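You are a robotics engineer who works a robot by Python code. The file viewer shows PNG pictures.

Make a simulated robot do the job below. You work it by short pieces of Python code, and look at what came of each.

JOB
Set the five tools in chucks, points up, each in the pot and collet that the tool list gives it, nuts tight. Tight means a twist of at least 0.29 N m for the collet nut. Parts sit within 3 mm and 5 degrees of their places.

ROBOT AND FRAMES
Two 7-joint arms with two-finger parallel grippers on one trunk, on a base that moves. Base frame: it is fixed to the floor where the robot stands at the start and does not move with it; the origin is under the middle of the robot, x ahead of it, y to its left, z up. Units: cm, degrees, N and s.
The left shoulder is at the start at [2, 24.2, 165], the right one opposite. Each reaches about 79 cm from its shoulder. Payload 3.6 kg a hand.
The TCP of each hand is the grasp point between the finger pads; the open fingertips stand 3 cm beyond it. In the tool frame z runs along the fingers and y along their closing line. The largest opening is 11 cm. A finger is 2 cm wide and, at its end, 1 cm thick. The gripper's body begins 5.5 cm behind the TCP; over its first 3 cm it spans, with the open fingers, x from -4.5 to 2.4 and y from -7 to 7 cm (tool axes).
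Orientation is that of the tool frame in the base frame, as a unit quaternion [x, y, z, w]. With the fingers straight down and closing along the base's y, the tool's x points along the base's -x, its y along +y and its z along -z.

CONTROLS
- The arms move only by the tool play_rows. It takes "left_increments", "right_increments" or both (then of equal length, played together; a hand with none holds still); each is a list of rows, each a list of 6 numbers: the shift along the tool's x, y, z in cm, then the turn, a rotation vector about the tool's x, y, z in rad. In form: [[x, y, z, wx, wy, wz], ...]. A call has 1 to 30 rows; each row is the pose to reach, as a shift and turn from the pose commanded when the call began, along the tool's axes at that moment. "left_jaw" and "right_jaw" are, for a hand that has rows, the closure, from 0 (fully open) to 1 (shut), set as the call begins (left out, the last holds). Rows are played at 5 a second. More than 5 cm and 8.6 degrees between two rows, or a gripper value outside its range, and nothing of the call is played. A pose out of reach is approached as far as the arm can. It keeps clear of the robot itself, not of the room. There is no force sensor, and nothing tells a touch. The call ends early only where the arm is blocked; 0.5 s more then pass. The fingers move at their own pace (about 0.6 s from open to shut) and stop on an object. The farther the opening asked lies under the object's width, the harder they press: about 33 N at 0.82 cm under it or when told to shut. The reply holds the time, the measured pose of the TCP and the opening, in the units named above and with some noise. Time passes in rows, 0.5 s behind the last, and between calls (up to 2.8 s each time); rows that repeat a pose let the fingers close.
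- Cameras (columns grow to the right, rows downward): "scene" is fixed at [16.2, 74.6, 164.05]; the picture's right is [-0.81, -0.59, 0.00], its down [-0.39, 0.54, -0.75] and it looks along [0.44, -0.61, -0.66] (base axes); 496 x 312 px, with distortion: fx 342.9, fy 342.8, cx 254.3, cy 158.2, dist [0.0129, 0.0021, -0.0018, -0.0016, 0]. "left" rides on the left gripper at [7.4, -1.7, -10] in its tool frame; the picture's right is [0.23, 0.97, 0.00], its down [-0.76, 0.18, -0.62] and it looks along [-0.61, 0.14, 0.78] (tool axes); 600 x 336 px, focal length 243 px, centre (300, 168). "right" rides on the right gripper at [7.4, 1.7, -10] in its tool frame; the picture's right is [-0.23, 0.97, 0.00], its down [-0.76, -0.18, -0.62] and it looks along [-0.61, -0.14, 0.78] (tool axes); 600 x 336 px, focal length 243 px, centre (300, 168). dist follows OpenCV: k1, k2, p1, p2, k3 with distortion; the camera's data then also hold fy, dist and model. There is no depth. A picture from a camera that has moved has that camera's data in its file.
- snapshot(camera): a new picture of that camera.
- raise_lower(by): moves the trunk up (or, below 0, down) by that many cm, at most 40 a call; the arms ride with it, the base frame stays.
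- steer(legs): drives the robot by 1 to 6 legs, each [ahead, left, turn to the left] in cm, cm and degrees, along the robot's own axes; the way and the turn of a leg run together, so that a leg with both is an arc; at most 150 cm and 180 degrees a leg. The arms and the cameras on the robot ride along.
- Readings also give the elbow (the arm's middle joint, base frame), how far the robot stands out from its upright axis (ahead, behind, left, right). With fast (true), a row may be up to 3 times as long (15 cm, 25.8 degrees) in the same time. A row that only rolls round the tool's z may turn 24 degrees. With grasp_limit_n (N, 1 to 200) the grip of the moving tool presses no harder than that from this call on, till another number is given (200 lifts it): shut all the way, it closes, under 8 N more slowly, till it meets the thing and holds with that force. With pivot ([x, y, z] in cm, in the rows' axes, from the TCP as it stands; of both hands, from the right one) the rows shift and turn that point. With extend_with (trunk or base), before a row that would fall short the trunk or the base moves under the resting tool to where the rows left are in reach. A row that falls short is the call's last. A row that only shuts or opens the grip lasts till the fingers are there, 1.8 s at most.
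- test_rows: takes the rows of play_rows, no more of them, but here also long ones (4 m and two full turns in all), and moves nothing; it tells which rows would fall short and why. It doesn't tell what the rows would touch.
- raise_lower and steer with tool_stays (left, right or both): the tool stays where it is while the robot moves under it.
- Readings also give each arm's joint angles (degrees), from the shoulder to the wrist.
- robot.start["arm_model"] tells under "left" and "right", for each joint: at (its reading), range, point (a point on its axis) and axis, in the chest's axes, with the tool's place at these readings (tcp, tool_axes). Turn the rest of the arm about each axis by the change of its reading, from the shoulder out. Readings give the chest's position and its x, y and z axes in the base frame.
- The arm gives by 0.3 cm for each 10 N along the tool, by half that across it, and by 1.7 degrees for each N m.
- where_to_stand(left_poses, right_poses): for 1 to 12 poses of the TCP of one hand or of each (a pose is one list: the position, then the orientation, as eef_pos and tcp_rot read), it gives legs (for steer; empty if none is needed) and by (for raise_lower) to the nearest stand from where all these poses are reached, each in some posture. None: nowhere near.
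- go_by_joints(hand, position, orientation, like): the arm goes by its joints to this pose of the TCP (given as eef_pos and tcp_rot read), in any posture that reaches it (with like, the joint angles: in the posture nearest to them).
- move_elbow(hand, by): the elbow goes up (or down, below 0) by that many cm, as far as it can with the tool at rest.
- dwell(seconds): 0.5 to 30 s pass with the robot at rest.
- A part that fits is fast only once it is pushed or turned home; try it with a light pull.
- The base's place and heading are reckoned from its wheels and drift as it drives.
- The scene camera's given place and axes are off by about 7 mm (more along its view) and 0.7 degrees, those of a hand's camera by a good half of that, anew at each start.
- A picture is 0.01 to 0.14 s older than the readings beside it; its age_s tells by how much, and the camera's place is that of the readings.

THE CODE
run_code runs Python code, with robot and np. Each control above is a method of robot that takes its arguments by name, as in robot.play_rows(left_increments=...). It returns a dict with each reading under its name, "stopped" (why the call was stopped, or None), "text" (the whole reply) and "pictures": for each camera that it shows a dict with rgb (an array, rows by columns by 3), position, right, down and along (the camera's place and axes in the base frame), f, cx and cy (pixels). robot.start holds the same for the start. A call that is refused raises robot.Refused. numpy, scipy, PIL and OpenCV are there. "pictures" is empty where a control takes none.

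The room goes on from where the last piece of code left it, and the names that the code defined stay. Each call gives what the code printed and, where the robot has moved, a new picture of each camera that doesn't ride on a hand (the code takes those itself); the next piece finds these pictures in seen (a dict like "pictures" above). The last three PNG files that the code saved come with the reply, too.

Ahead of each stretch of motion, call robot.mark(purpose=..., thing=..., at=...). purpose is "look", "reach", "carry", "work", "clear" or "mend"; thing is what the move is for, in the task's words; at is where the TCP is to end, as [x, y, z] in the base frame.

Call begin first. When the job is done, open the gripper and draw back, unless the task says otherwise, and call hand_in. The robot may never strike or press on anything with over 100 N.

Request:
begin()

```text
The code runs in /workdir/runs/start0.
t: 0.0
left_eef_pos: [37.66, 16.63, 110.13]
left_tcp_rot: [-0.001, 1.0, -0.001, 0.0]
left_width: 10.99
left_joint angles: [9.9, 0.5, -15.4, 75.1, 34.8, -101.9, 46.5]
left_elbow: [9.97, 23.79, 134.69]
right_eef_pos: [31.83, -13.94, 114.51]
right_tcp_rot: [0.0, 1.0, 0.0, 0.0]
right_width: 10.98
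right_joint angles: [-1.4, -2.8, -15.9, 95.7, 36.2, -117.1, 54.8]
right_elbow: [4.21, -21.77, 133.87]
trunk travel left (down, up): [-76.3, 0.0]
robot x, y, heading: [0.27, -0.19, -0.1]
stands out: [43.6, 27.0, 29.7, 29.8]
chest position: [-0.07, -0.01, 164.9]
chest axes: [[1.0, 0.0, 0.0008], [0.0, 1.0, 0.0], [-0.0008, 0.0, 1.0]]
at 0 s; pictures: scene
```

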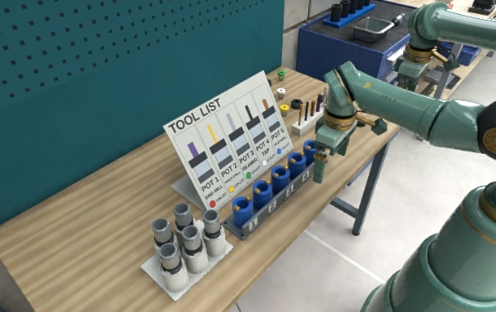

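```python
from PIL import Image
import cv2, json
print(robot.start.keys())
for k,v in robot.start.items():
    if k not in('pictures','text'): print(k,v)
print(robot.start['text'])
def save(p,name,s=2):
    im=Image.fromarray(p['rgb']); im=im.resize((im.width*s,im.height*s),Image.LANCZOS); im.save(name)
P={}
for c in ['scene','left','right']:
    r=robot.snapshot(camera=c); p=r['pictures'][c]; P[c]=p
    print(c,{k:v for k,v in p.items() if k!='rgb'})
    save(p,c+'.png',3 if c=='scene' else 2)
```

```text
dict_keys(['stopped', 'text', 't', 'left_eef_pos', 'left_tcp_rot', 'left_width', 'left_joint angles', 'left_elbow', 'right_eef_pos', 'right_tcp_rot', 'right_width', 'right_joint angles', 'right_elbow', 'trunk travel left (down, up)', 'robot x, y, heading', 'stands out', 'chest position', 'chest axes', 'pictures', 'arm_model'])
stopped None
t 0.0
left_eef_pos [37.66, 16.63, 110.13]
left_tcp_rot [-0.001, 1.0, -0.001, 0.0]
left_width 10.99
left_joint angles [9.9, 0.5, -15.4, 75.1, 34.8, -101.9, 46.5]
left_elbow [9.97, 23.79, 134.69]
right_eef_pos [31.83, -13.94, 114.51]
right_tcp_rot [0.0, 1.0, 0.0, 0.0]
right_width 10.98
right_joint angles [-1.4, -2.8, -15.9, 95.7, 36.2, -117.1, 54.8]
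right_elbow [4.21, -21.77, 133.87]
trunk travel left (down, up) [-76.3, 0.0]
robot x, y, heading [0.27, -0.19, -0.1]
stands out [43.6, 27.0, 29.7, 29.8]
chest position [-0.07, -0.01, 164.9]
chest axes [[1.0, 0.0, 0.0008], [0.0, 1.0, 0.0], [-0.0008, 0.0, 1.0]]
arm_model {'left': {'at': [9.92, 0.54, -15.4, 75.05, 34.84, -101.94, 46.46], 'range': [[-66.0, 170.0], [-23.0, 147.0], [-147.0, 147.0], [2.0, 144.0], [-164.0, 164.0], [-164.0, 164.0], [-172.0, 172.0]], 'point': [[1.96, 17.37, 0.03], [1.96, 24.17, 0.03], [3.57, 24.26, -9.19], [10.11, 23.69, -30.23], [18.75, 21.57, -34.01], [37.6, 16.59, -35.88], [37.6, 16.59, -41.38]], 'axis': [[0.0, -1.0, 0.0], [0.985, 0.0, 0.1726], [-0.1726, -0.0094, 0.985], [-0.26, -0.9641, -0.0547], [-0.9624, 0.2541, 0.0957], [-0.6274, -0.5965, 0.5006], [0.0007, 0.0, 1.0]], 'slides': [False, False, False, False, False, False, False], 'tcp': [37.59, 16.6, -54.88], 'tool_axes': [[-1.0, 0.0, 0.0007], [0.0, 1.0, 0.0], [-0.0007, 0.0, -1.0]]}, 'right': {'at': [-1.38, -2.83, -15.88, 95.74, 36.18, -117.1, 54.83], 'range': [[-66.0, 170.0], [-23.0, 147.0], [-147.0, 147.0], [2.0, 144.0], [-164.0, 164.0], [-164.0, 164.0], [-172.0, 172.0]], 'point': [[1.96, -17.37, 0.03], [1.96, -24.17, 0.03], [1.74, -23.71, -9.32], [4.02, -21.84, -31.16], [13.08, -19.15, -33.22], [31.87, -13.92, -31.45], [31.86, -13.92, -36.95]], 'axis': [[0.0, -1.0, 0.0], [-0.9997, 0.0, 0.0238], [-0.0237, 0.0493, -0.9985], [0.2725, -0.9607, -0.0539], [0.9594, 0.267, 0.0904], [0.7074, -0.4988, -0.5008], [-0.001, -0.0001, -1.0]], 'slides': [False, False, False, False, False, False, False], 'tcp': [31.85, -13.93, -50.45], 'tool_axes': [[-1.0, -0.0001, 0.001], [-0.0001, 1.0, -0.0001], [-0.001, -0.0001, -1.0]]}}
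t: 0.0
left_eef_pos: [37.66, 16.63, 110.13]
left_tcp_rot: [-0.001, 1.0, -0.001, 0.0]
left_width: 10.99
left_joint angles: [9.9, 0.5, -15.4, 75.1, 34.8, -101.9, 46.5]
left_elbow: [9.97, 23.79, 134.69]
right_eef_pos: [31.83, -13.94, 114.51]
right_tcp_rot: [0.0, 1.0, 0.0, 0.0]
right_width: 10.98
right_joint angles: [-1.4, -2.8, -15.9, 95.7, 36.2, -117.1, 54.8]
right_elbow: [4.21, -21.77, 133.87]
trunk travel left (down, up): [-76.3, 0.0]
robot x, y, heading: [0.27, -0.19, -0.1]
stands out: [43.6, 27.0, 29.7, 29.8]
chest position: [-0.07, -0.01, 164.9]
chest axes: [[1.0, 0.0, 0.0008], [0.0, 1.0, 0.0], [-0.0008, 0.0, 1.0]]
scene {'position': array([ 16.2 ,  74.6 , 164.05]), 'right': array([-0.8079, -0.5894,  0.    ]), 'down': array([-0.3904,  0.5352, -0.7491]), 'along': array([ 0.4415, -0.6052, -0.6624]), 'f': 342.9, 'cx': 254.3, 'cy': 158.2, 'fy': 342.8, 'dist': array([ 0.0129,  0.0021, -0.0018, -0.0016,  0.    ]), 'model': 'radial', 'age_s': 0.114}
left {'position': array([ 30.38,  14.84, 120.04]), 'right': array([-2.266e-01,  9.740e-01, -5.000e-04]), 'down': array([0.762 , 0.1777, 0.6227]), 'along': array([ 0.6067,  0.1407, -0.7825]), 'f': 243.4, 'cx': 300.0, 'cy': 168.0, 'age_s': 0.106}
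right {'position': array([ 24.47, -12.23, 124.6 ]), 'right': array([ 2.259e-01,  9.742e-01, -5.000e-04]), 'down': array([ 0.763 , -0.1766,  0.6219]), 'along': array([ 0.6057, -0.1408, -0.7831]), 'f': 243.4, 'cx': 300.0, 'cy': 168.0, 'age_s': 0.108}
at 0 s; pictures: scene.png, left.png, right.png
```

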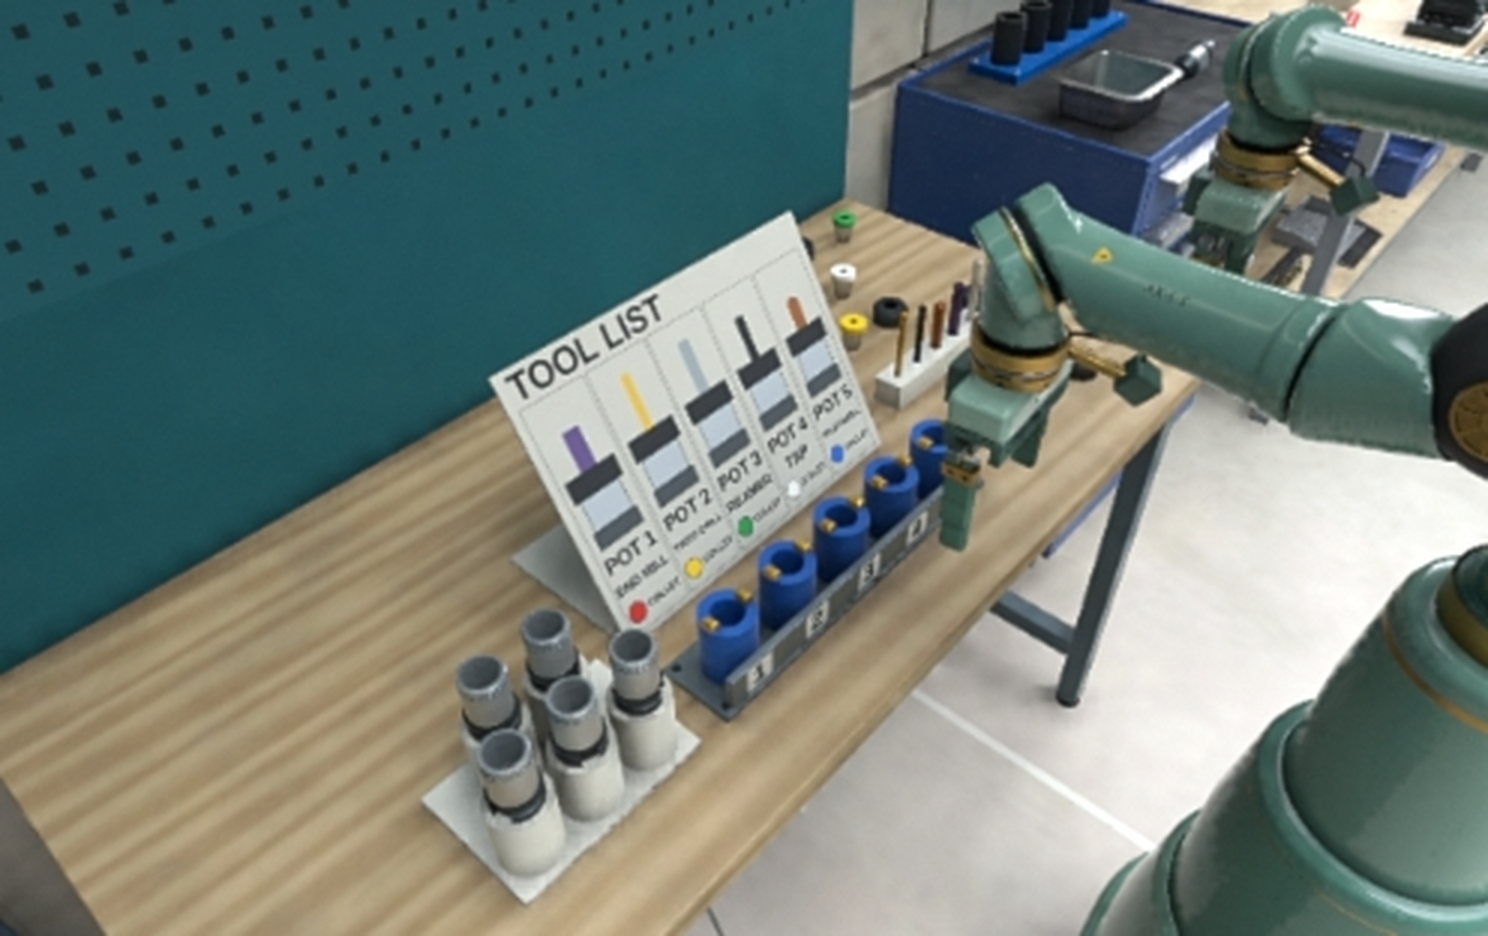

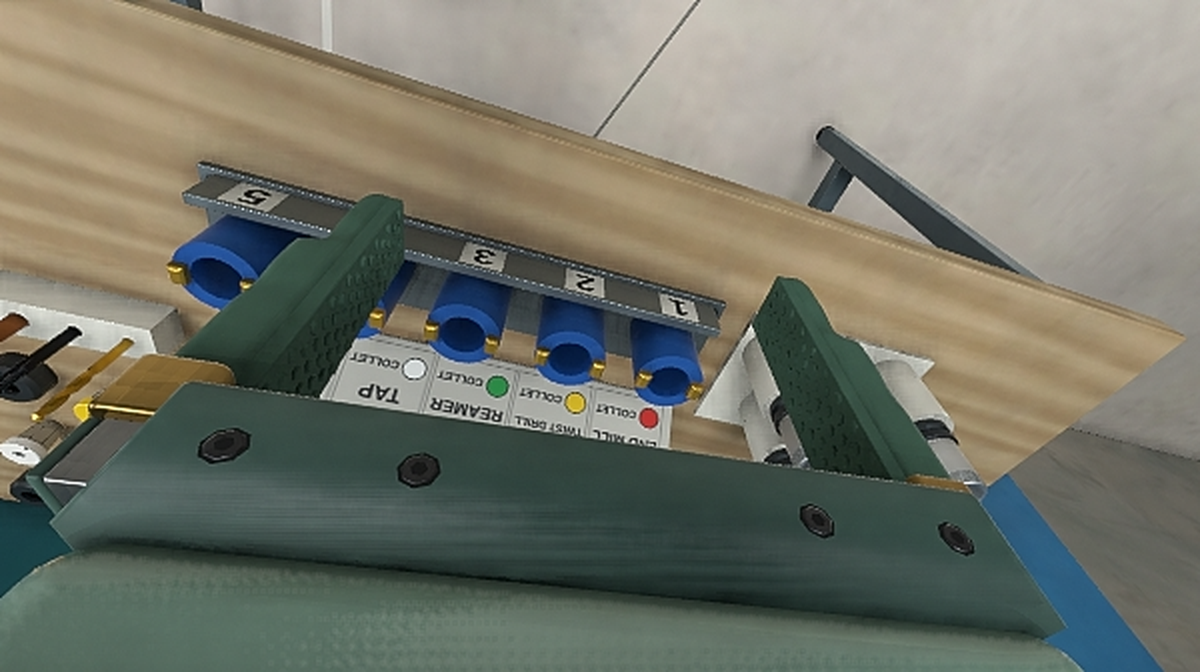

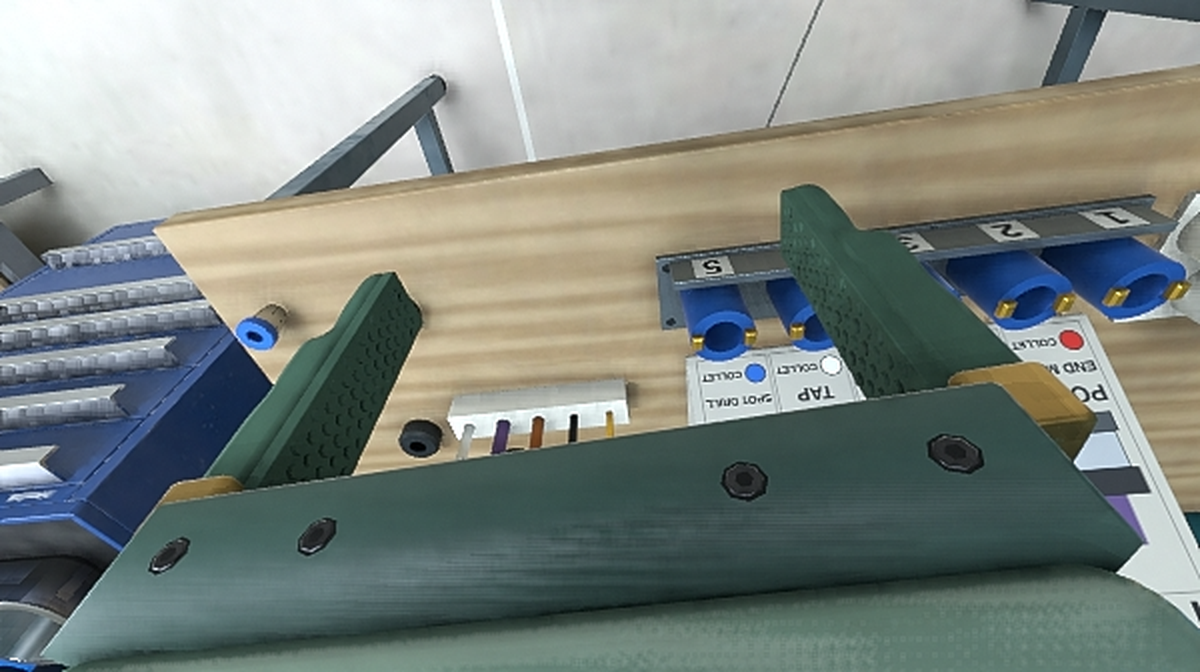

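```python
from scipy.spatial.transform import Rotation as R
def snap(c,n=4):
    ps=[robot.snapshot(camera=c)['pictures'][c] for i in range(n)]
    p=dict(ps[-1]); p['rgb']=np.mean([q['rgb'].astype(float) for q in ps],0).round().astype(np.uint8)
    for k in ('position','right','down','along'): p[k]=np.mean([np.array(q[k]) for q in ps],0)
    return p
def ray(p,u,v):
    x=(u-p['cx'])/p['f']; y=(v-p['cy'])/p.get('fy',p['f'])
    if 'dist' in p:
        K=np.array([[p['f'],0,p['cx']],[0,p['fy'],p['cy']],[0,0,1]])
        x,y=cv2.undistortPoints(np.array([[[u,v]]],float),K,np.array(p['dist'])).ravel()
    d=x*np.array(p['right'])+y*np.array(p['down'])+np.array(p['along'])
    return np.array(p['position'],float),d/np.linalg.norm(d)
def onz(p,u,v,z):
    o,d=ray(p,u,v); return o+d*(z-o[2])/d[2]
def proj(p,X):
    X=np.atleast_2d(np.array(X,float))-p['position']
    M=np.array([p['right'],p['down'],p['along']]); c=X@np.linalg.inv(M)
    x=c[:,0]/c[:,2]; y=c[:,1]/c[:,2]
    if 'dist' in p:
        k1,k2,p1,p2,k3=p['dist']; r2=x*x+y*y; f=1+k1*r2+k2*r2*r2
        x,y=x*f+2*p1*x*y+p2*(r2+2*x*x), y*f+p1*(r2+2*y*y)+2*p2*x*y
    return np.stack([p['cx']+p['f']*x,p['cy']+p.get('fy',p['f'])*y],1)
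def tri(*obs):
    A=np.zeros((3,3));b=np.zeros(3);rs=[]
    for p,u,v in obs:
        o,d=ray(p,u,v);M=np.eye(3)-np.outer(d,d);A+=M;b+=M@o;rs.append((o,M))
    X=np.linalg.solve(A,b)
    return X,[round(float(np.linalg.norm(M@(X-o))),2) for o,M in rs]
from PIL import ImageDraw
def crop(p,box,s,name,grid=10,pts=None,lines=None):
    x0,y0,x1,y1=box
    im=Image.fromarray(p['rgb']).crop(box).resize(((x1-x0)*s,(y1-y0)*s),Image.BICUBIC)
    d=ImageDraw.Draw(im)
    if grid:
        for x in range((x0//grid+1)*grid,x1,grid):
            X=(x-x0+.5)*s; d.line([(X,0),(X,8)],fill=(255,0,0)); d.text((X+2,8),str(x),fill=(255,0,0))
        for y in range((y0//grid+1)*grid,y1,grid):
            Y=(y-y0+.5)*s; d.line([(0,Y),(8,Y)],fill=(255,0,0)); d.text((10,Y-5),str(y),fill=(255,0,0))
    if pts is not None:
        for u,v in pts:
            X=(u-x0+.5)*s;Y=(v-y0+.5)*s; d.ellipse([X-1.5,Y-1.5,X+1.5,Y+1.5],fill=(255,0,255))
    if lines is not None:
        for L in lines:
            d.line([((u-x0+.5)*s,(v-y0+.5)*s) for u,v in L],fill=(255,0,255))
    if name: im.save(name)
    return im
np.set_printoptions(precision=2,suppress=True)
S0=snap('scene',10);L0=snap('left',6);R0=snap('right',6)
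crop(S0,(130,170,260,305),8,'a.png')
crop(S0,(155,60,300,215),8,'b.png')
crop(S0,(250,55,400,170),8,'c.png')
```

```text
at 0 s; pictures: a.png, b.png, c.png
```

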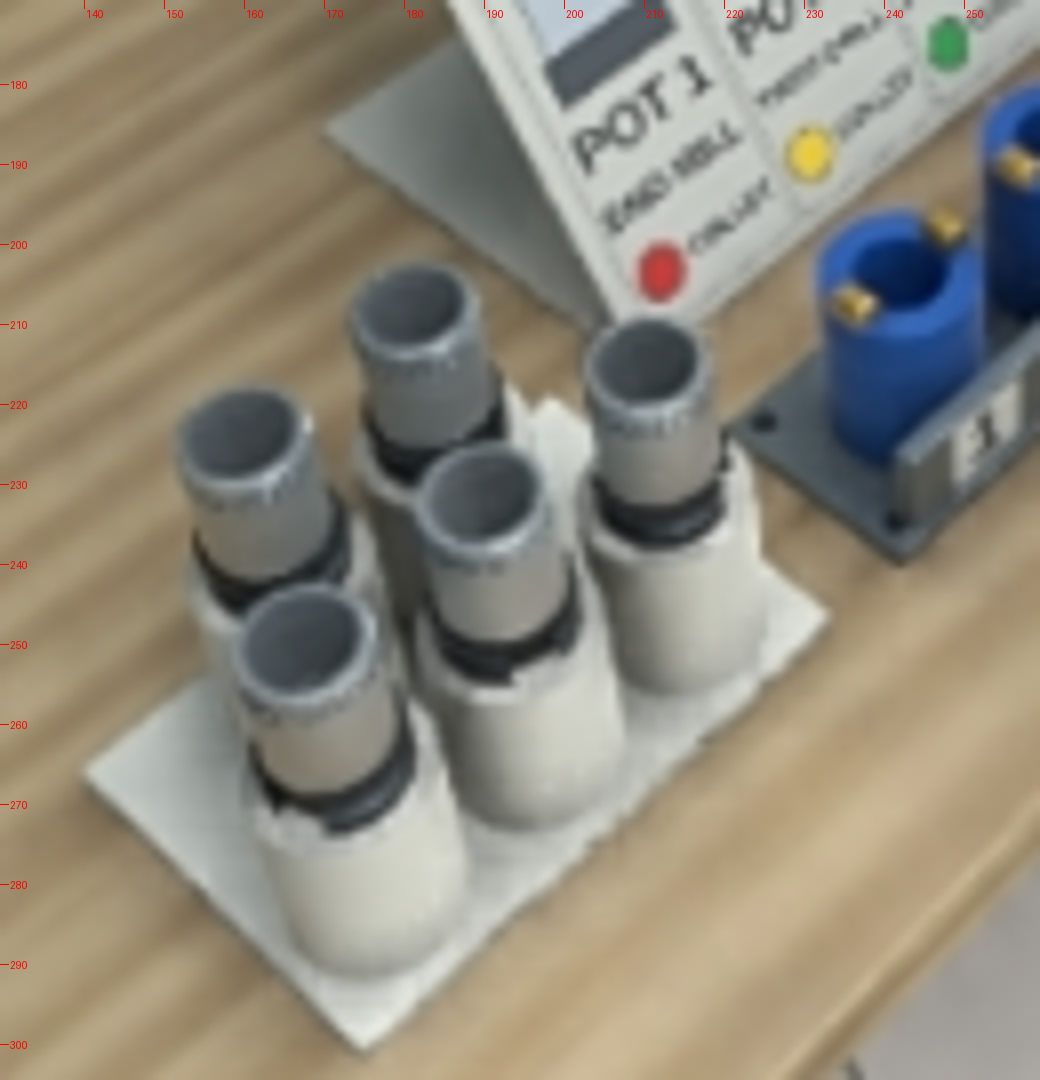

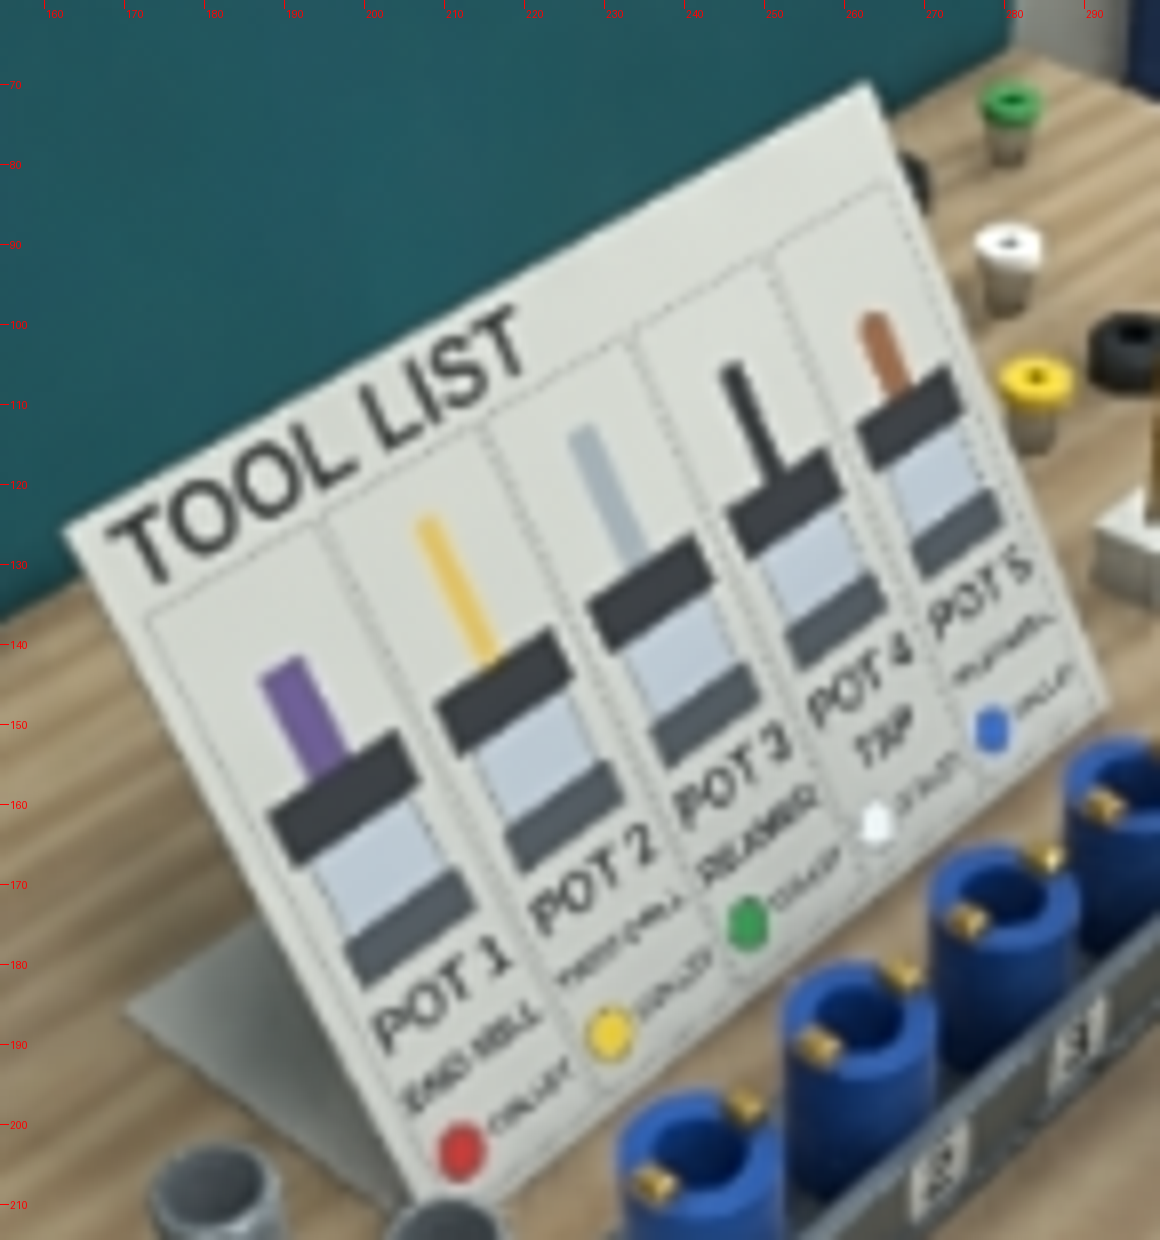

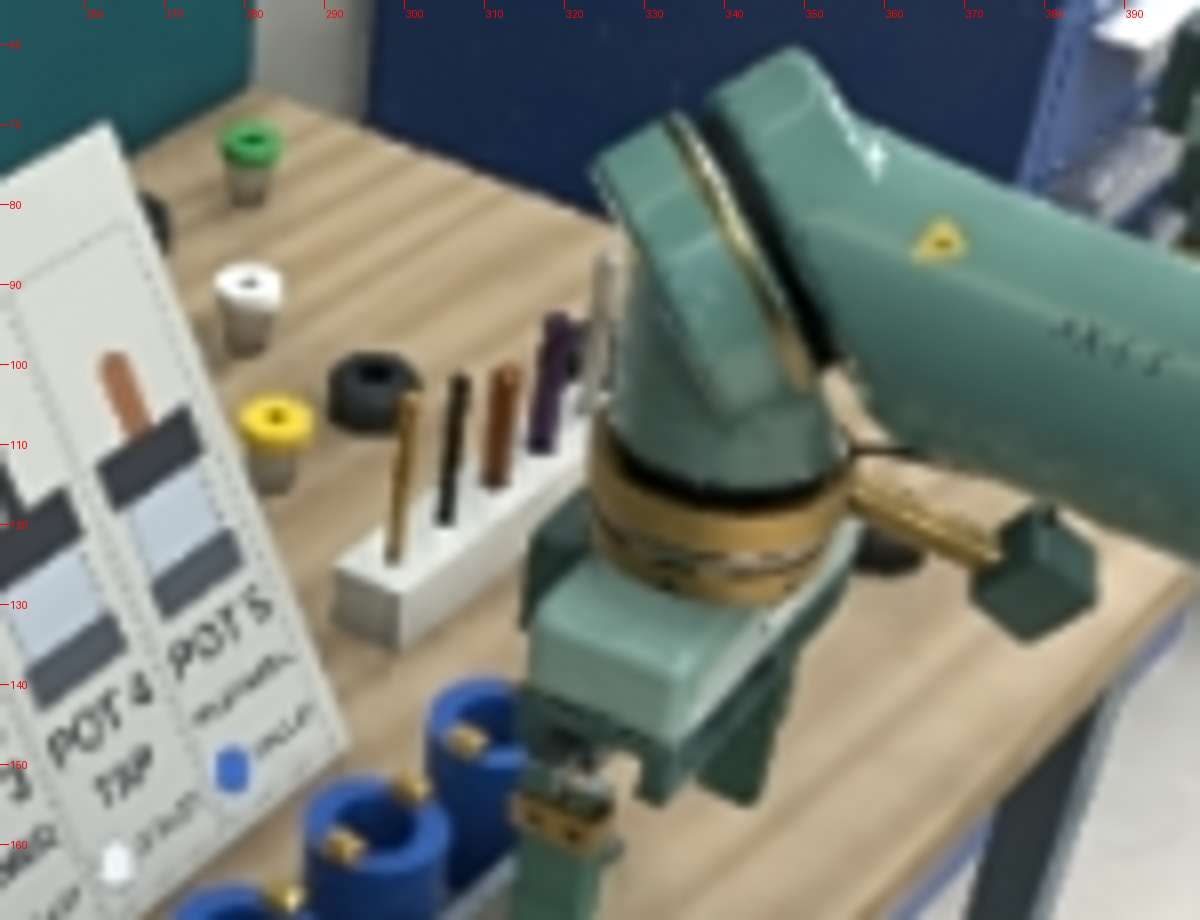

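```python
crop(L0,(0,70,200,260),6,'a.png')
crop(L0,(190,110,380,230),7,'b.png')
crop(R0,(320,90,600,215),5,'c.png')
```

```text
at 0 s; pictures: a.png, b.png, c.png
```

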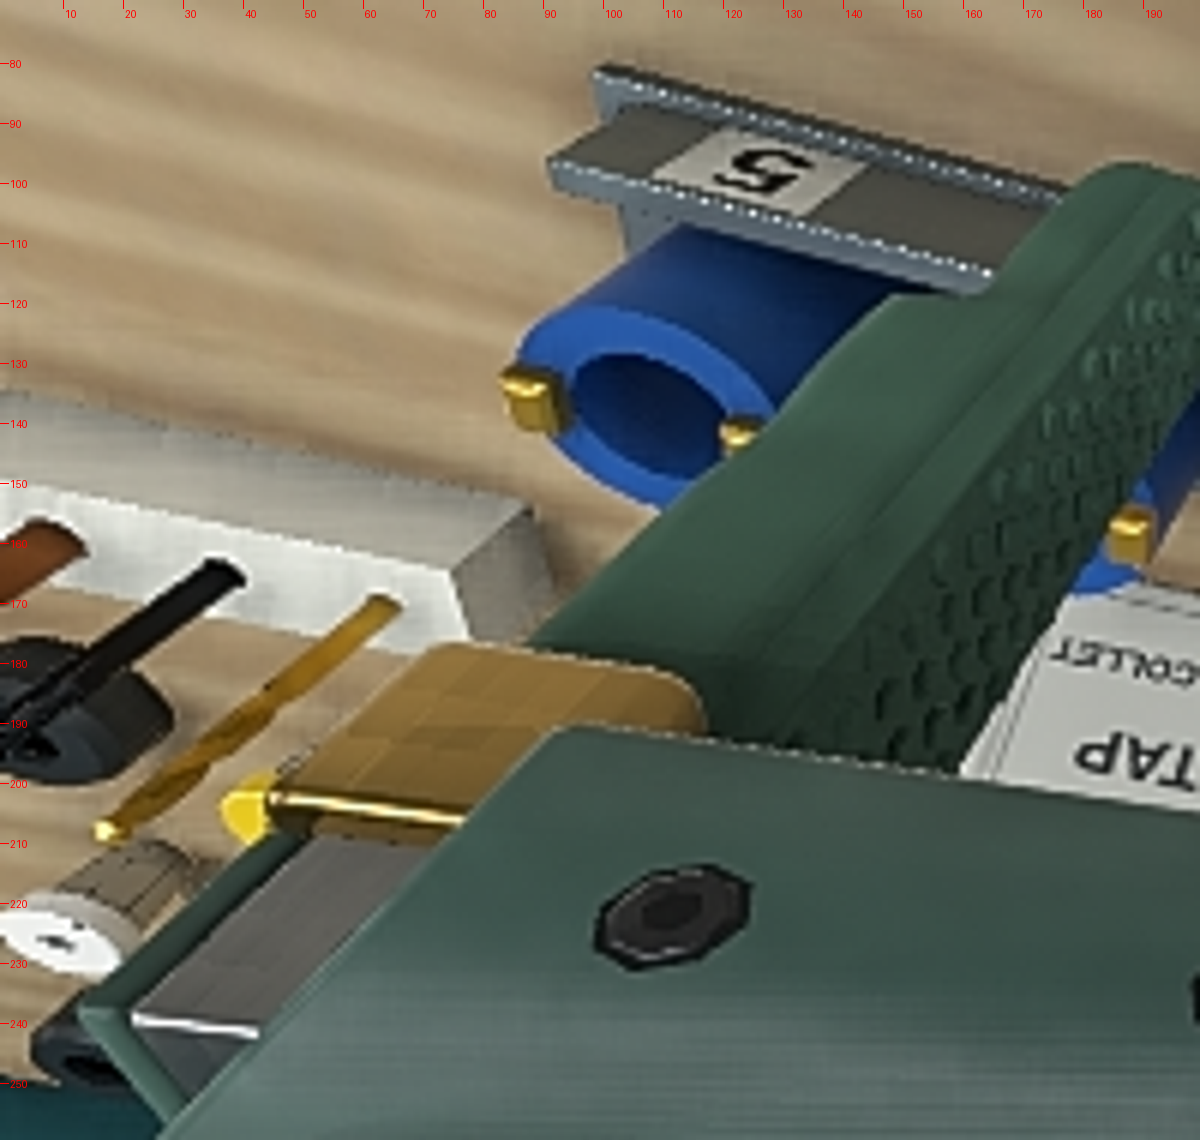

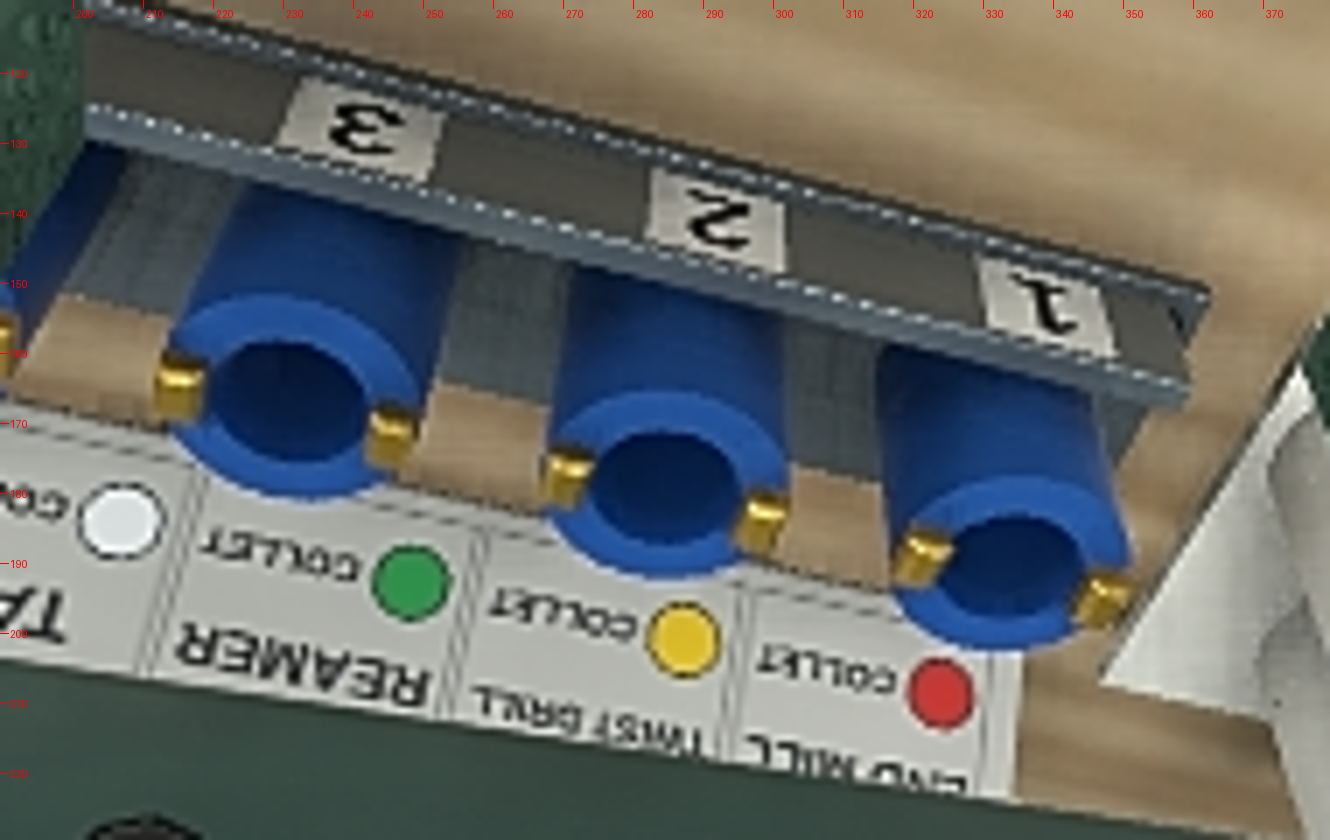

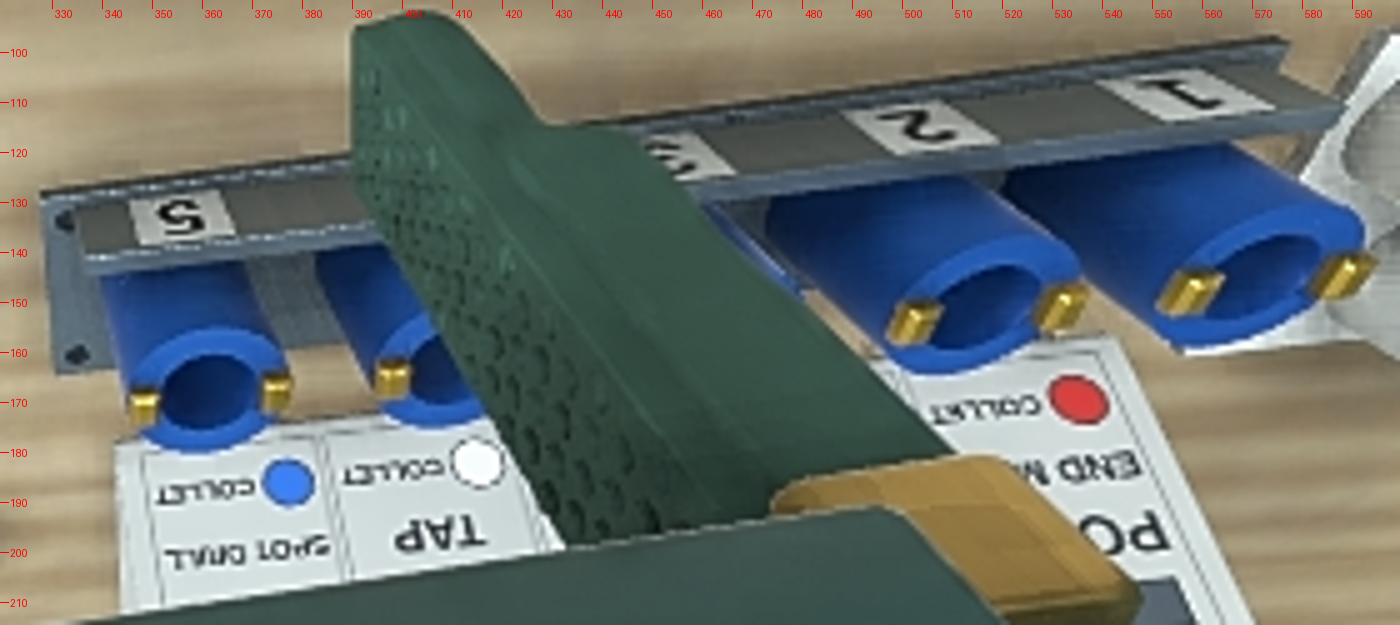

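```python
print('pot1',tri((L0,334.5,190.2),(R0,571.9,144.5)),tri((L0,334.5,190.2),(R0,571.9,144.5),(S0,242,203.9)))
print('pot2',tri((L0,284.6,179.1),(R0,516.5,150.5)),tri((L0,284.6,179.1),(R0,516.5,150.5),(S0,261.8,187)))
print('pot3',tri((L0,230.9,166.6),(S0,279.9,171.4)))
print('pot5',tri((L0,107.8,138.7),(R0,361.1,167.9)))
print('red dot',tri((L0,324,208.5),(R0,535.5,169.3)),tri((L0,324,208.5),(R0,535.5,169.3),(S0,212,203.5)))
print('plate corner y-',tri((L0,98.5,80.5),(R0,327.5,127.8)))
print('plate corner y+',tri((L0,362.5,150.5),(R0,576.5,96.8),(S0,242,239.5)))
print('board top corners');
crop(R0,(100,130,330,245),6,'a.png')
crop(L0,(340,140,510,260),7,'b.png')
```

```text
pot1 (array([56.32, 26.78, 90.57]), [0.16, 0.16]) (array([55.7 , 26.11, 91.49]), [0.32, 0.37, 0.35])
pot2 (array([55.68, 18.24, 90.58]), [0.24, 0.24]) (array([55.  , 17.73, 91.55]), [0.41, 0.45, 0.36])
pot3 (array([53.71, 10.02, 92.83]), [0.2, 0.2])
pot5 (array([54.1 , -7.64, 90.13]), [0.38, 0.38])
red dot (array([66.76, 28.52, 85.04]), [0.2, 0.2]) (array([65.84, 27.74, 86.17]), [0.37, 0.43, 0.43])
plate corner y- (array([ 49.3 , -12.34,  82.22]), [0.57, 0.57])
plate corner y+ (array([51.93, 31.15, 83.8 ]), [0.23, 0.4, 0.34])
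board top corners
at 0 s; pictures: a.png, b.png
```

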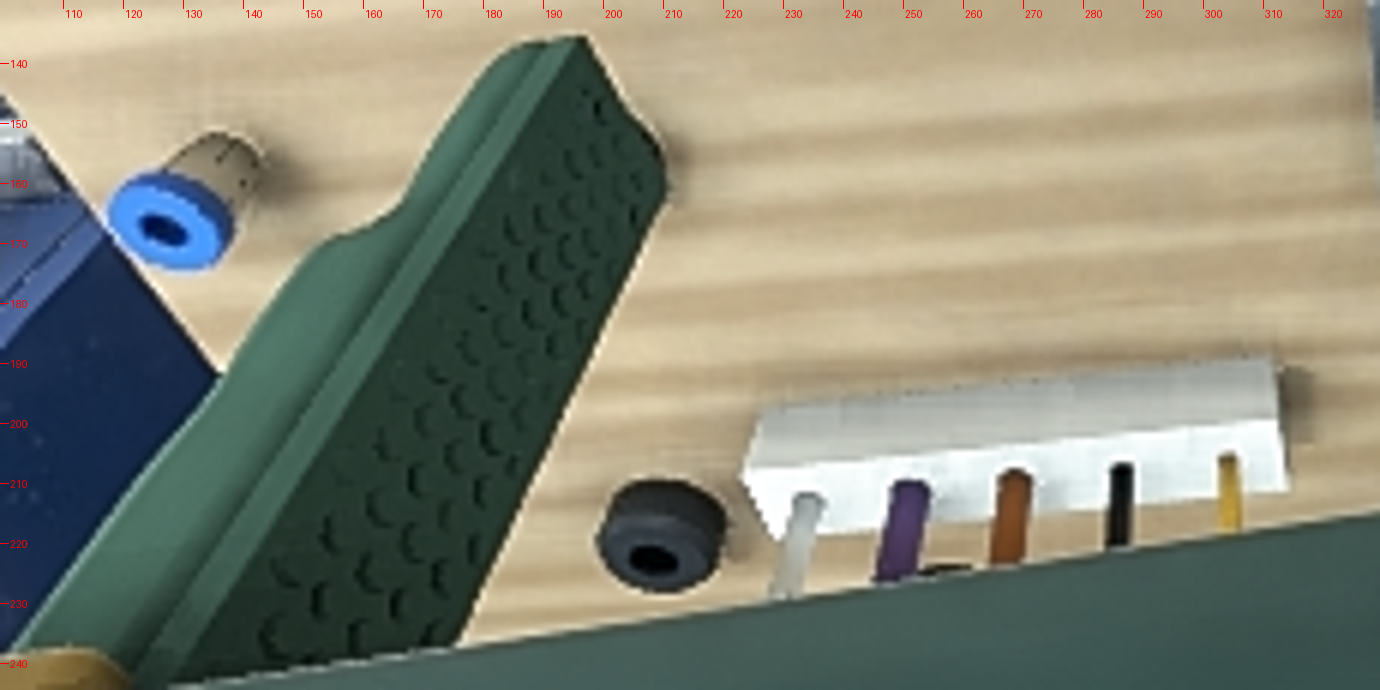

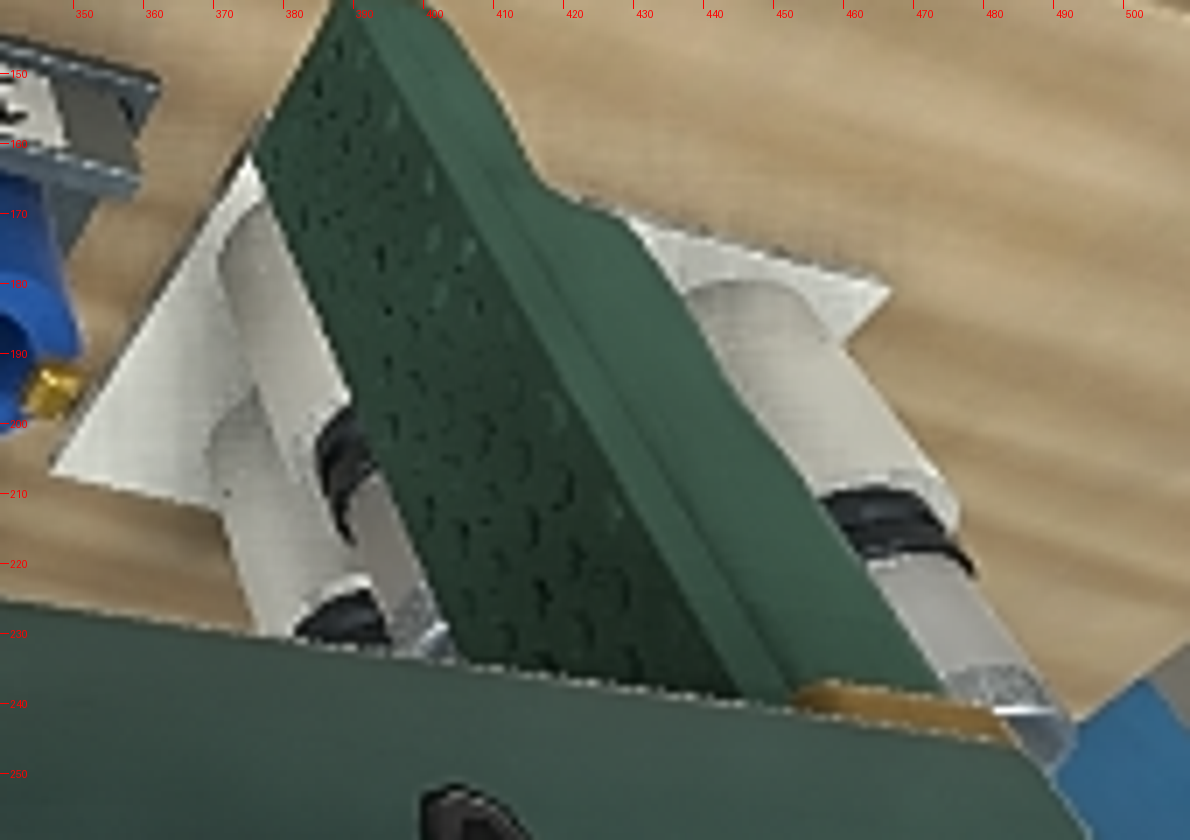

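```python
zt=83.5
for n,(u,v) in dict(green=(280.5,79.5),white=(280.3,97.5),yellow=(283.5,114.5),nutA=(296,106.5),nutB=(267,84),nutC=(360,124),corner=(282,66),rackA=(140,266),rackB=(175,301),rackC=(233,246),boardBL=(207,213),boardBR=(293,148),boardback=(170,185.5)).items():
    print(n,onz(S0,u,v,zt))
print('blue',onz(R0,136,156,zt),'nutD',onz(R0,211,216,zt))
print('tool bases',[tri((R0,*a),(S0,*b)) for a,b in [((304,206),(298.5,124)),((286.3,207.5),(305,119.3)),((268.5,209.5),(311.3,114.5)),((251,211),(317,110)),((234,213),(322.5,106))]])
print('drill tip',tri((L0,17,207.7),(S0,300.7,104)),'drill base',tri((L0,63,170),(R0,304,206),(S0,298.5,124)))
print('white top',tri((L0,9,226.3),(S0,280.5,89.8)))
print('chuck top',tri((L0,484,243),(S0,167.3,250)))
for n,(u,v) in dict(a=(167.3,250),b=(189.5,231.5),c=(210.3,215.3),d=(159.8,224),e=(181,208.3)).items(): print(n,onz(S0,u,v,97))
print('table edge',onz(S0,230,305,zt),onz(S0,397,127,zt),onz(L0,592,168,zt),onz(R0,78,113,zt))
rs=[robot.snapshot(camera='left') for i in range(8)]
print(rs[0].keys())
print(np.array([r['pictures']['left']['position'] for r in rs]))
print(rs[0]['text'])
```

```text
green [ 93.22 -52.26  83.5 ]
white [ 84.49 -38.57  83.5 ]
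yellow [ 76.21 -28.19  83.5 ]
nutA [ 75.14 -36.43  83.5 ]
nutB [ 96.01 -44.92  83.5 ]
nutC [ 47.9  -40.51  83.5 ]
corner [100.18 -64.45  83.5 ]
rackA [68.9  52.94 83.5 ]
rackB [54.67 54.19 83.5 ]
rackC [53.12 33.91 83.5 ]
boardBL [66.71 29.45 83.5 ]
boardBR [ 61.74 -11.93  83.5 ]
boardback [84.1  27.98 83.5 ]
blue [ 45.48 -52.07  83.5 ] nutD [ 66.4  -45.34  83.5 ]
tool bases [(array([ 64.78, -20.72,  87.31]), [0.5, 0.5]), (array([ 64.26, -24.72,  87.41]), [0.51, 0.51]), (array([ 63.79, -28.77,  87.59]), [0.5, 0.5]), (array([ 63.49, -32.88,  87.54]), [0.55, 0.55]), (array([ 63.19, -36.91,  87.5 ]), [0.47, 0.47])]
drill tip (array([ 63.74, -17.87,  97.8 ]), [0.71, 0.71]) drill base (array([ 65.36, -20.43,  86.98]), [1.05, 0.69, 0.83])
white top (array([ 81.64, -33.11,  90.06]), [0.8, 0.8])
chuck top (array([57.01, 50.83, 97.56]), [0.79, 0.79])
a [58.28 50.29 97.  ]
b [57.81 43.66 97.  ]
c [57.09 37.08 97.  ]
d [65.17 46.28 97.  ]
e [64.58 39.75 97.  ]
table edge [43.35 47.19 83.5 ] [ 35.29 -47.17  83.5 ] [46.   75.93 83.5 ] [ 34.59 -56.28  83.5 ]
dict_keys(['stopped', 'text', 'taken', 'pictures'])
[[ 30.38  14.84 120.04]
 [ 30.38  14.84 120.04]
 [ 30.38  14.84 120.04]
 [ 30.38  14.84 120.04]
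 [ 30.38  14.84 120.04]
 [ 30.38  14.84 120.04]
 [ 30.38  14.84 120.04]
 [ 30.38  14.84 120.04]]
taken
at 0 s; pictures: none, as the robot has not moved
```

```python
def qdown(yaw=0,pitch=0):
    # fingers down; yaw about base z (deg); pitch: fingers lean forward (deg)
    return R.from_euler('z',yaw,degrees=True)*R.from_euler('y',-pitch,degrees=True)*R.from_quat([0,1,0,0])
def pose(p,yaw=0,pitch=0): return list(map(float,p))+list(map(float,qdown(yaw,pitch).as_quat()))
def wts(**k):
    try:
        r=robot.where_to_stand(**k); print({a:b for a,b in r.items() if a not in('pictures',)})
    except robot.Refused as e: print('ref',e)
Lp=[pose([58,50,97]),pose([65,46,97]),pose([56,26.5,99]),pose([54,-7.5,99]),pose([54,-7.5,110]),pose([65,46,110])]
wts(left_poses=Lp)
for p in [[93,-52,88],[96,-45,87],[84,-38,88],[45,-52,88],[56,26.5,100],[64,-20,95]]:
    print(p);wts(right_poses=[pose(p)])
wts(left_poses=Lp,right_poses=[pose(p) for p in [[93,-52,88],[96,-45,87],[84,-38,88],[45,-52,88],[56,26.5,100],[64,-20,95]]])
```

```text
{'stopped': None, 'text': 'legs: [[22.5, 0.0, 0.0]]\nby: -40.0', 'legs': [[22.5, 0.0, 0.0]], 'by': -40.0}
[93, -52, 88]
{'stopped': None, 'text': 'legs: [[30.0, -22.5, 0.0], [0.0, 0.0, 15.0]]\nby: -50.0', 'legs': [[30.0, -22.5, 0.0], [0.0, 0.0, 15.0]], 'by': -50.0}
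[96, -45, 87]
{'stopped': None, 'text': 'legs: [[30.0, -22.5, 0.0], [0.0, 0.0, 60.0]]\nby: -40.0', 'legs': [[30.0, -22.5, 0.0], [0.0, 0.0, 60.0]], 'by': -40.0}
[84, -38, 88]
{'stopped': None, 'text': 'legs: [[30.0, 0.0, 0.0]]\nby: -50.0', 'legs': [[30.0, 0.0, 0.0]], 'by': -50.0}
[45, -52, 88]
{'stopped': None, 'text': 'legs: []\nby: -50.0', 'legs': [], 'by': -50.0}
[56, 26.5, 100]
{'stopped': None, 'text': 'legs: [[22.5, 22.5, 0.0]]\nby: -30.0', 'legs': [[22.5, 22.5, 0.0]], 'by': -30.0}
[64, -20, 95]
{'stopped': None, 'text': 'legs: [[7.5, 0.0, 0.0]]\nby: -50.0', 'legs': [[7.5, 0.0, 0.0]], 'by': -50.0}
{'stopped': None, 'text': 'legs: None\nby: None', 'legs': None, 'by': None}
at 0 s; pictures: scene
```

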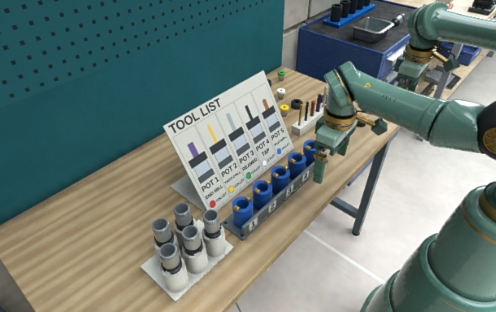

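```python
from scipy.spatial.transform import Slerp
from scipy.optimize import least_squares
AM=robot.start['arm_model']
def fk(hand,q,full=False):
    m=AM[hand]; Rm=np.eye(3); t=np.zeros(3); pts=[]
    for i in range(7):
        a=np.array(m['axis'][i]);a=a/np.linalg.norm(a);p=np.array(m['point'][i])
        pts.append(Rm@p+t)
        Ri=R.from_rotvec(a*np.radians(q[i]-m['at'][i])).as_matrix()
        t=t+Rm@(p-Ri@p); Rm=Rm@Ri
    P=Rm@np.array(m['tcp'])+t; O=Rm@np.array(m['tool_axes']).T
    return (P,O,np.array(pts)) if full else (P,O)
last=robot.start; LOG=[]
cmd={}
def meas(h,r=None):
    r=r or last
    return np.array(r[h+'_eef_pos'],float),R.from_quat(r[h+'_tcp_rot'])
def sync(h): cmd[h]=meas(h)
cmd['left']=(np.array([37.65,16.6,110.1]),qdown());cmd['right']=(np.array([31.85,-13.94,114.53]),qdown())
def ypr(rot):
    M=(rot*R.from_quat([0,1,0,0]).inv()); e=M.as_euler('ZYX',degrees=True); return np.array([e[0],-e[1],e[2]])
def path(start,wps,v=4.2,w=7.5,acc=1.6,blend=4,vend=None):
    # wps: (pos,rot[,vmax on the leg]); returns poses at 5 Hz
    Ps=[np.array(start[0],float)]+[np.array(a[0],float) for a in wps]; Rs=[start[1]]+[a[1] for a in wps]
    Vs=[a[2] if len(a)>2 else v for a in wps]
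    n=len(wps); L=[max(np.linalg.norm(Ps[i+1]-Ps[i]),np.degrees((Rs[i].inv()*Rs[i+1]).magnitude())*v/w,1e-3) for i in range(n)]
    S=np.r_[0,np.cumsum(L)]; s=np.linspace(0,S[-1],int(S[-1]/0.02)+3)
    pos=np.stack([np.interp(s,S,[p[k] for p in Ps]) for k in range(3)],1)
    for i in range(1,n):
        b=min(blend if np.isscalar(blend) else blend[i-1],L[i-1]/2,L[i]/2)
        if b<=0: continue
        m=np.abs(s-S[i])<b; t=((s[m]-S[i]+b)/(2*b))[:,None]
        A=Ps[i]+(Ps[i-1]-Ps[i])*b/L[i-1];B=Ps[i]+(Ps[i+1]-Ps[i])*b/L[i]
        pos[m]=(1-t)**2*A+2*t*(1-t)*Ps[i]+t*t*B
    vm=np.array(Vs)[np.clip(np.searchsorted(S,s,side='right')-1,0,n-1)].astype(float); ds=s[1]-s[0]
    vm[0]=0.25;vm[-1]=0.1
    for i in range(1,len(s)): vm[i]=min(vm[i],np.sqrt(vm[i-1]**2+2*acc*ds))
    for i in range(len(s)-2,-1,-1): vm[i]=min(vm[i],np.sqrt(vm[i+1]**2+2*acc*ds))
    T=np.r_[0,np.cumsum(2*ds/(vm[1:]+vm[:-1]))]; N=max(int(np.ceil(T[-1])),1)
    tt=np.arange(1,N+1)*T[-1]/N; ss=np.clip(np.interp(tt,T,s),0,S[-1])
    sl=Slerp(S,R.concatenate(Rs))
    return [(np.array([np.interp(x,s,pos[:,k]) for k in range(3)]),sl(x)) for x in ss]
def rows_of(start,poses):
    p0,r0=start
    return [list(map(float,np.r_[r0.inv().apply(p-p0),(r0.inv()*r).as_rotvec()])) for p,r in poses]
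def report(hs=('left','right')):
    for h in hs:
        p,r=meas(h); e=np.degrees((r*cmd[h][1].inv()).as_rotvec())
        print(h,'pos',p,'ypr',ypr(r),'err',p-cmd[h][0],'rerr',e,'w',last[h+'_width'],'q',np.round(last[h+'_joint angles']).astype(int),'elbow',np.round(last[h+'_elbow']).astype(int))
    if last.get('stopped'): print('STOPPED',last['stopped'])
def play(left=None,right=None,lj=None,rj=None,quiet=False,**kw):
    global last
    D={h:x for h,x in (('left',left),('right',right)) if x}
    N=max(len(x) for x in D.values())
    for h in D: D[h]=D[h]+[D[h][-1]]*(N-len(D[h]))
    nc=int(np.ceil(N/30)); step=int(np.ceil(N/nc))
    for i in range(0,N,step):
        a=dict(kw)
        for h in D: a[h+'_increments']=rows_of(cmd[h],D[h][i:i+step])
        if i==0:
            if lj is not None: a['left_jaw']=float(lj)
            if rj is not None: a['right_jaw']=float(rj)
        last=robot.play_rows(**a); LOG.append({k:v for k,v in last.items() if k!='pictures'})
        for h in D: cmd[h]=D[h][i:i+step][-1]
        if last['stopped']:
            print('STOPPED',last['text']); break
    if not quiet: print('t',last['t'],'rows',N); report(list(D))
    return last
def test(left=None,right=None):
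    a={}
    D={h:x for h,x in (('left',left),('right',right)) if x}
    N=max(len(x) for x in D.values())
    for h in D:
        x=D[h]+[D[h][-1]]*(N-len(D[h]))
        if N>30: x=[x[i] for i in np.linspace(0,N-1,30).round().astype(int)]
        a[h+'_increments']=rows_of(cmd[h],x)
    r=robot.test_rows(**a); print(r['text'])
def jaw(w): return float(np.clip(1-w/11,0,1))
pl=path(cmd['left'],[((46,42,118),qdown(-5))]); pr=path(cmd['right'],[((50,-38,122),qdown(-5))])
print(len(pl),len(pr)); test(pl,pr)
# board top
for uv,b in (((162.5,125.5),(66.7,29.5)),((263,69.5),(61.7,-12))):
    o,d=ray(S0,*uv); nrm=np.array([np.sin(np.radians(5)),np.cos(np.radians(5)),0]); t=(np.array([*b,0])-o)@nrm/(d@nrm); print(o+t*d)
print(fk('left',robot.start['left_joint angles'],True))
```

```text
10 10
every row is in reach
[ 80.69  28.28 109.13]
[ 76.68 -13.31 109.68]
(array([ 37.6 ,  16.56, -54.86]), array([[-1., -0.,  0.],
       [-0.,  1., -0.],
       [-0., -0., -1.]]), array([[  1.96,  17.37,   0.03],
       [  1.96,  24.17,   0.03],
       [  3.57,  24.25,  -9.19],
       [ 10.1 ,  23.67, -30.23],
       [ 18.74,  21.54, -34.01],
       [ 37.59,  16.56, -35.86],
       [ 37.6 ,  16.55, -41.36]]))
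at 0 s; pictures: scene
```

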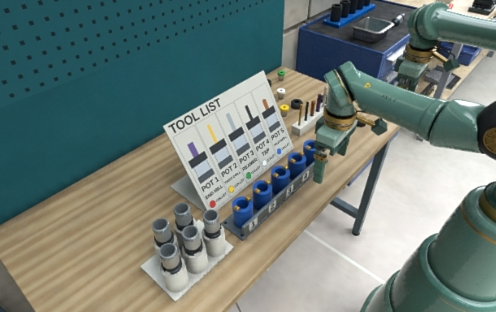

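```python
robot.mark(purpose='reach',thing='chucks',at=[46,42,118])
play(pl,pr)
V=[('left',L0,robot.start),('right',R0,robot.start)]
def look(h,n=4):
    p=snap(h,n); p['hand']=h; p['tcp']=meas(h); p['cmd']=cmd[h]; p['w']=last[h+'_width']; p['t']=last['t']; p['base']=last['robot x, y, heading']
    VIEWS.append(p); p['id']=len(VIEWS)-1; return p
VIEWS=[]
for h,p in (('left',L0),('right',R0)):
    p['hand']=h;p['tcp']=meas(h,robot.start);p['w']=11;p['t']=0;p['id']=len(VIEWS);VIEWS.append(p)
L1=look('left');R1=look('right')
save(L1,'a.png');save(R1,'b.png')
print(last['text'])
```

```text
t 2.6 rows 10
left pos [ 46.04  42.13 118.01] ypr [-4.81 -0.11 -0.  ] err [0.04 0.13 0.01] rerr [0.   0.11 0.19] w 10.99 q [  27   22    0   59   53 -107   18] elbow [ 18  36 140]
right pos [ 50.05 -38.04 121.97] ypr [-4.81  0.11  0.  ] err [ 0.05 -0.04 -0.03] rerr [-0.   -0.11  0.19] w 10.98 q [  35   15    2   58   49 -115   33] elbow [ 22 -32 142]
t: 2.6
left_eef_pos: [46.04, 42.13, 118.01]
left_tcp_rot: [0.042, 0.999, 0.0, -0.001]
left_width: 10.99
left_joint angles: [27.3, 21.8, -0.2, 59.1, 53.4, -107.2, 18.4]
left_elbow: [17.77, 35.79, 140.43]
right_eef_pos: [50.05, -38.04, 121.97]
right_tcp_rot: [0.042, 0.999, 0.0, 0.001]
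right_width: 10.98
right_joint angles: [34.7, 15.2, 2.3, 57.8, 49.2, -114.8, 32.9]
right_elbow: [21.61, -32.42, 141.98]
left joints allow a turn about the tool's z of: [200.0, -210.0]
right joints allow a turn about the tool's z of: [190.0, -210.0]
trunk travel left (down, up): [-76.3, 0.0]
robot x, y, heading: [0.27, -0.19, -0.1]
stands out: [55.5, 27.0, 49.1, 45.0]
chest position: [-0.05, 0.0, 164.9]
chest axes: [[1.0, 0.0, 0.0007], [0.0, 1.0, -0.0001], [-0.0007, 0.0001, 1.0]]
at 3 s; pictures: scene, a.png, b.png
```

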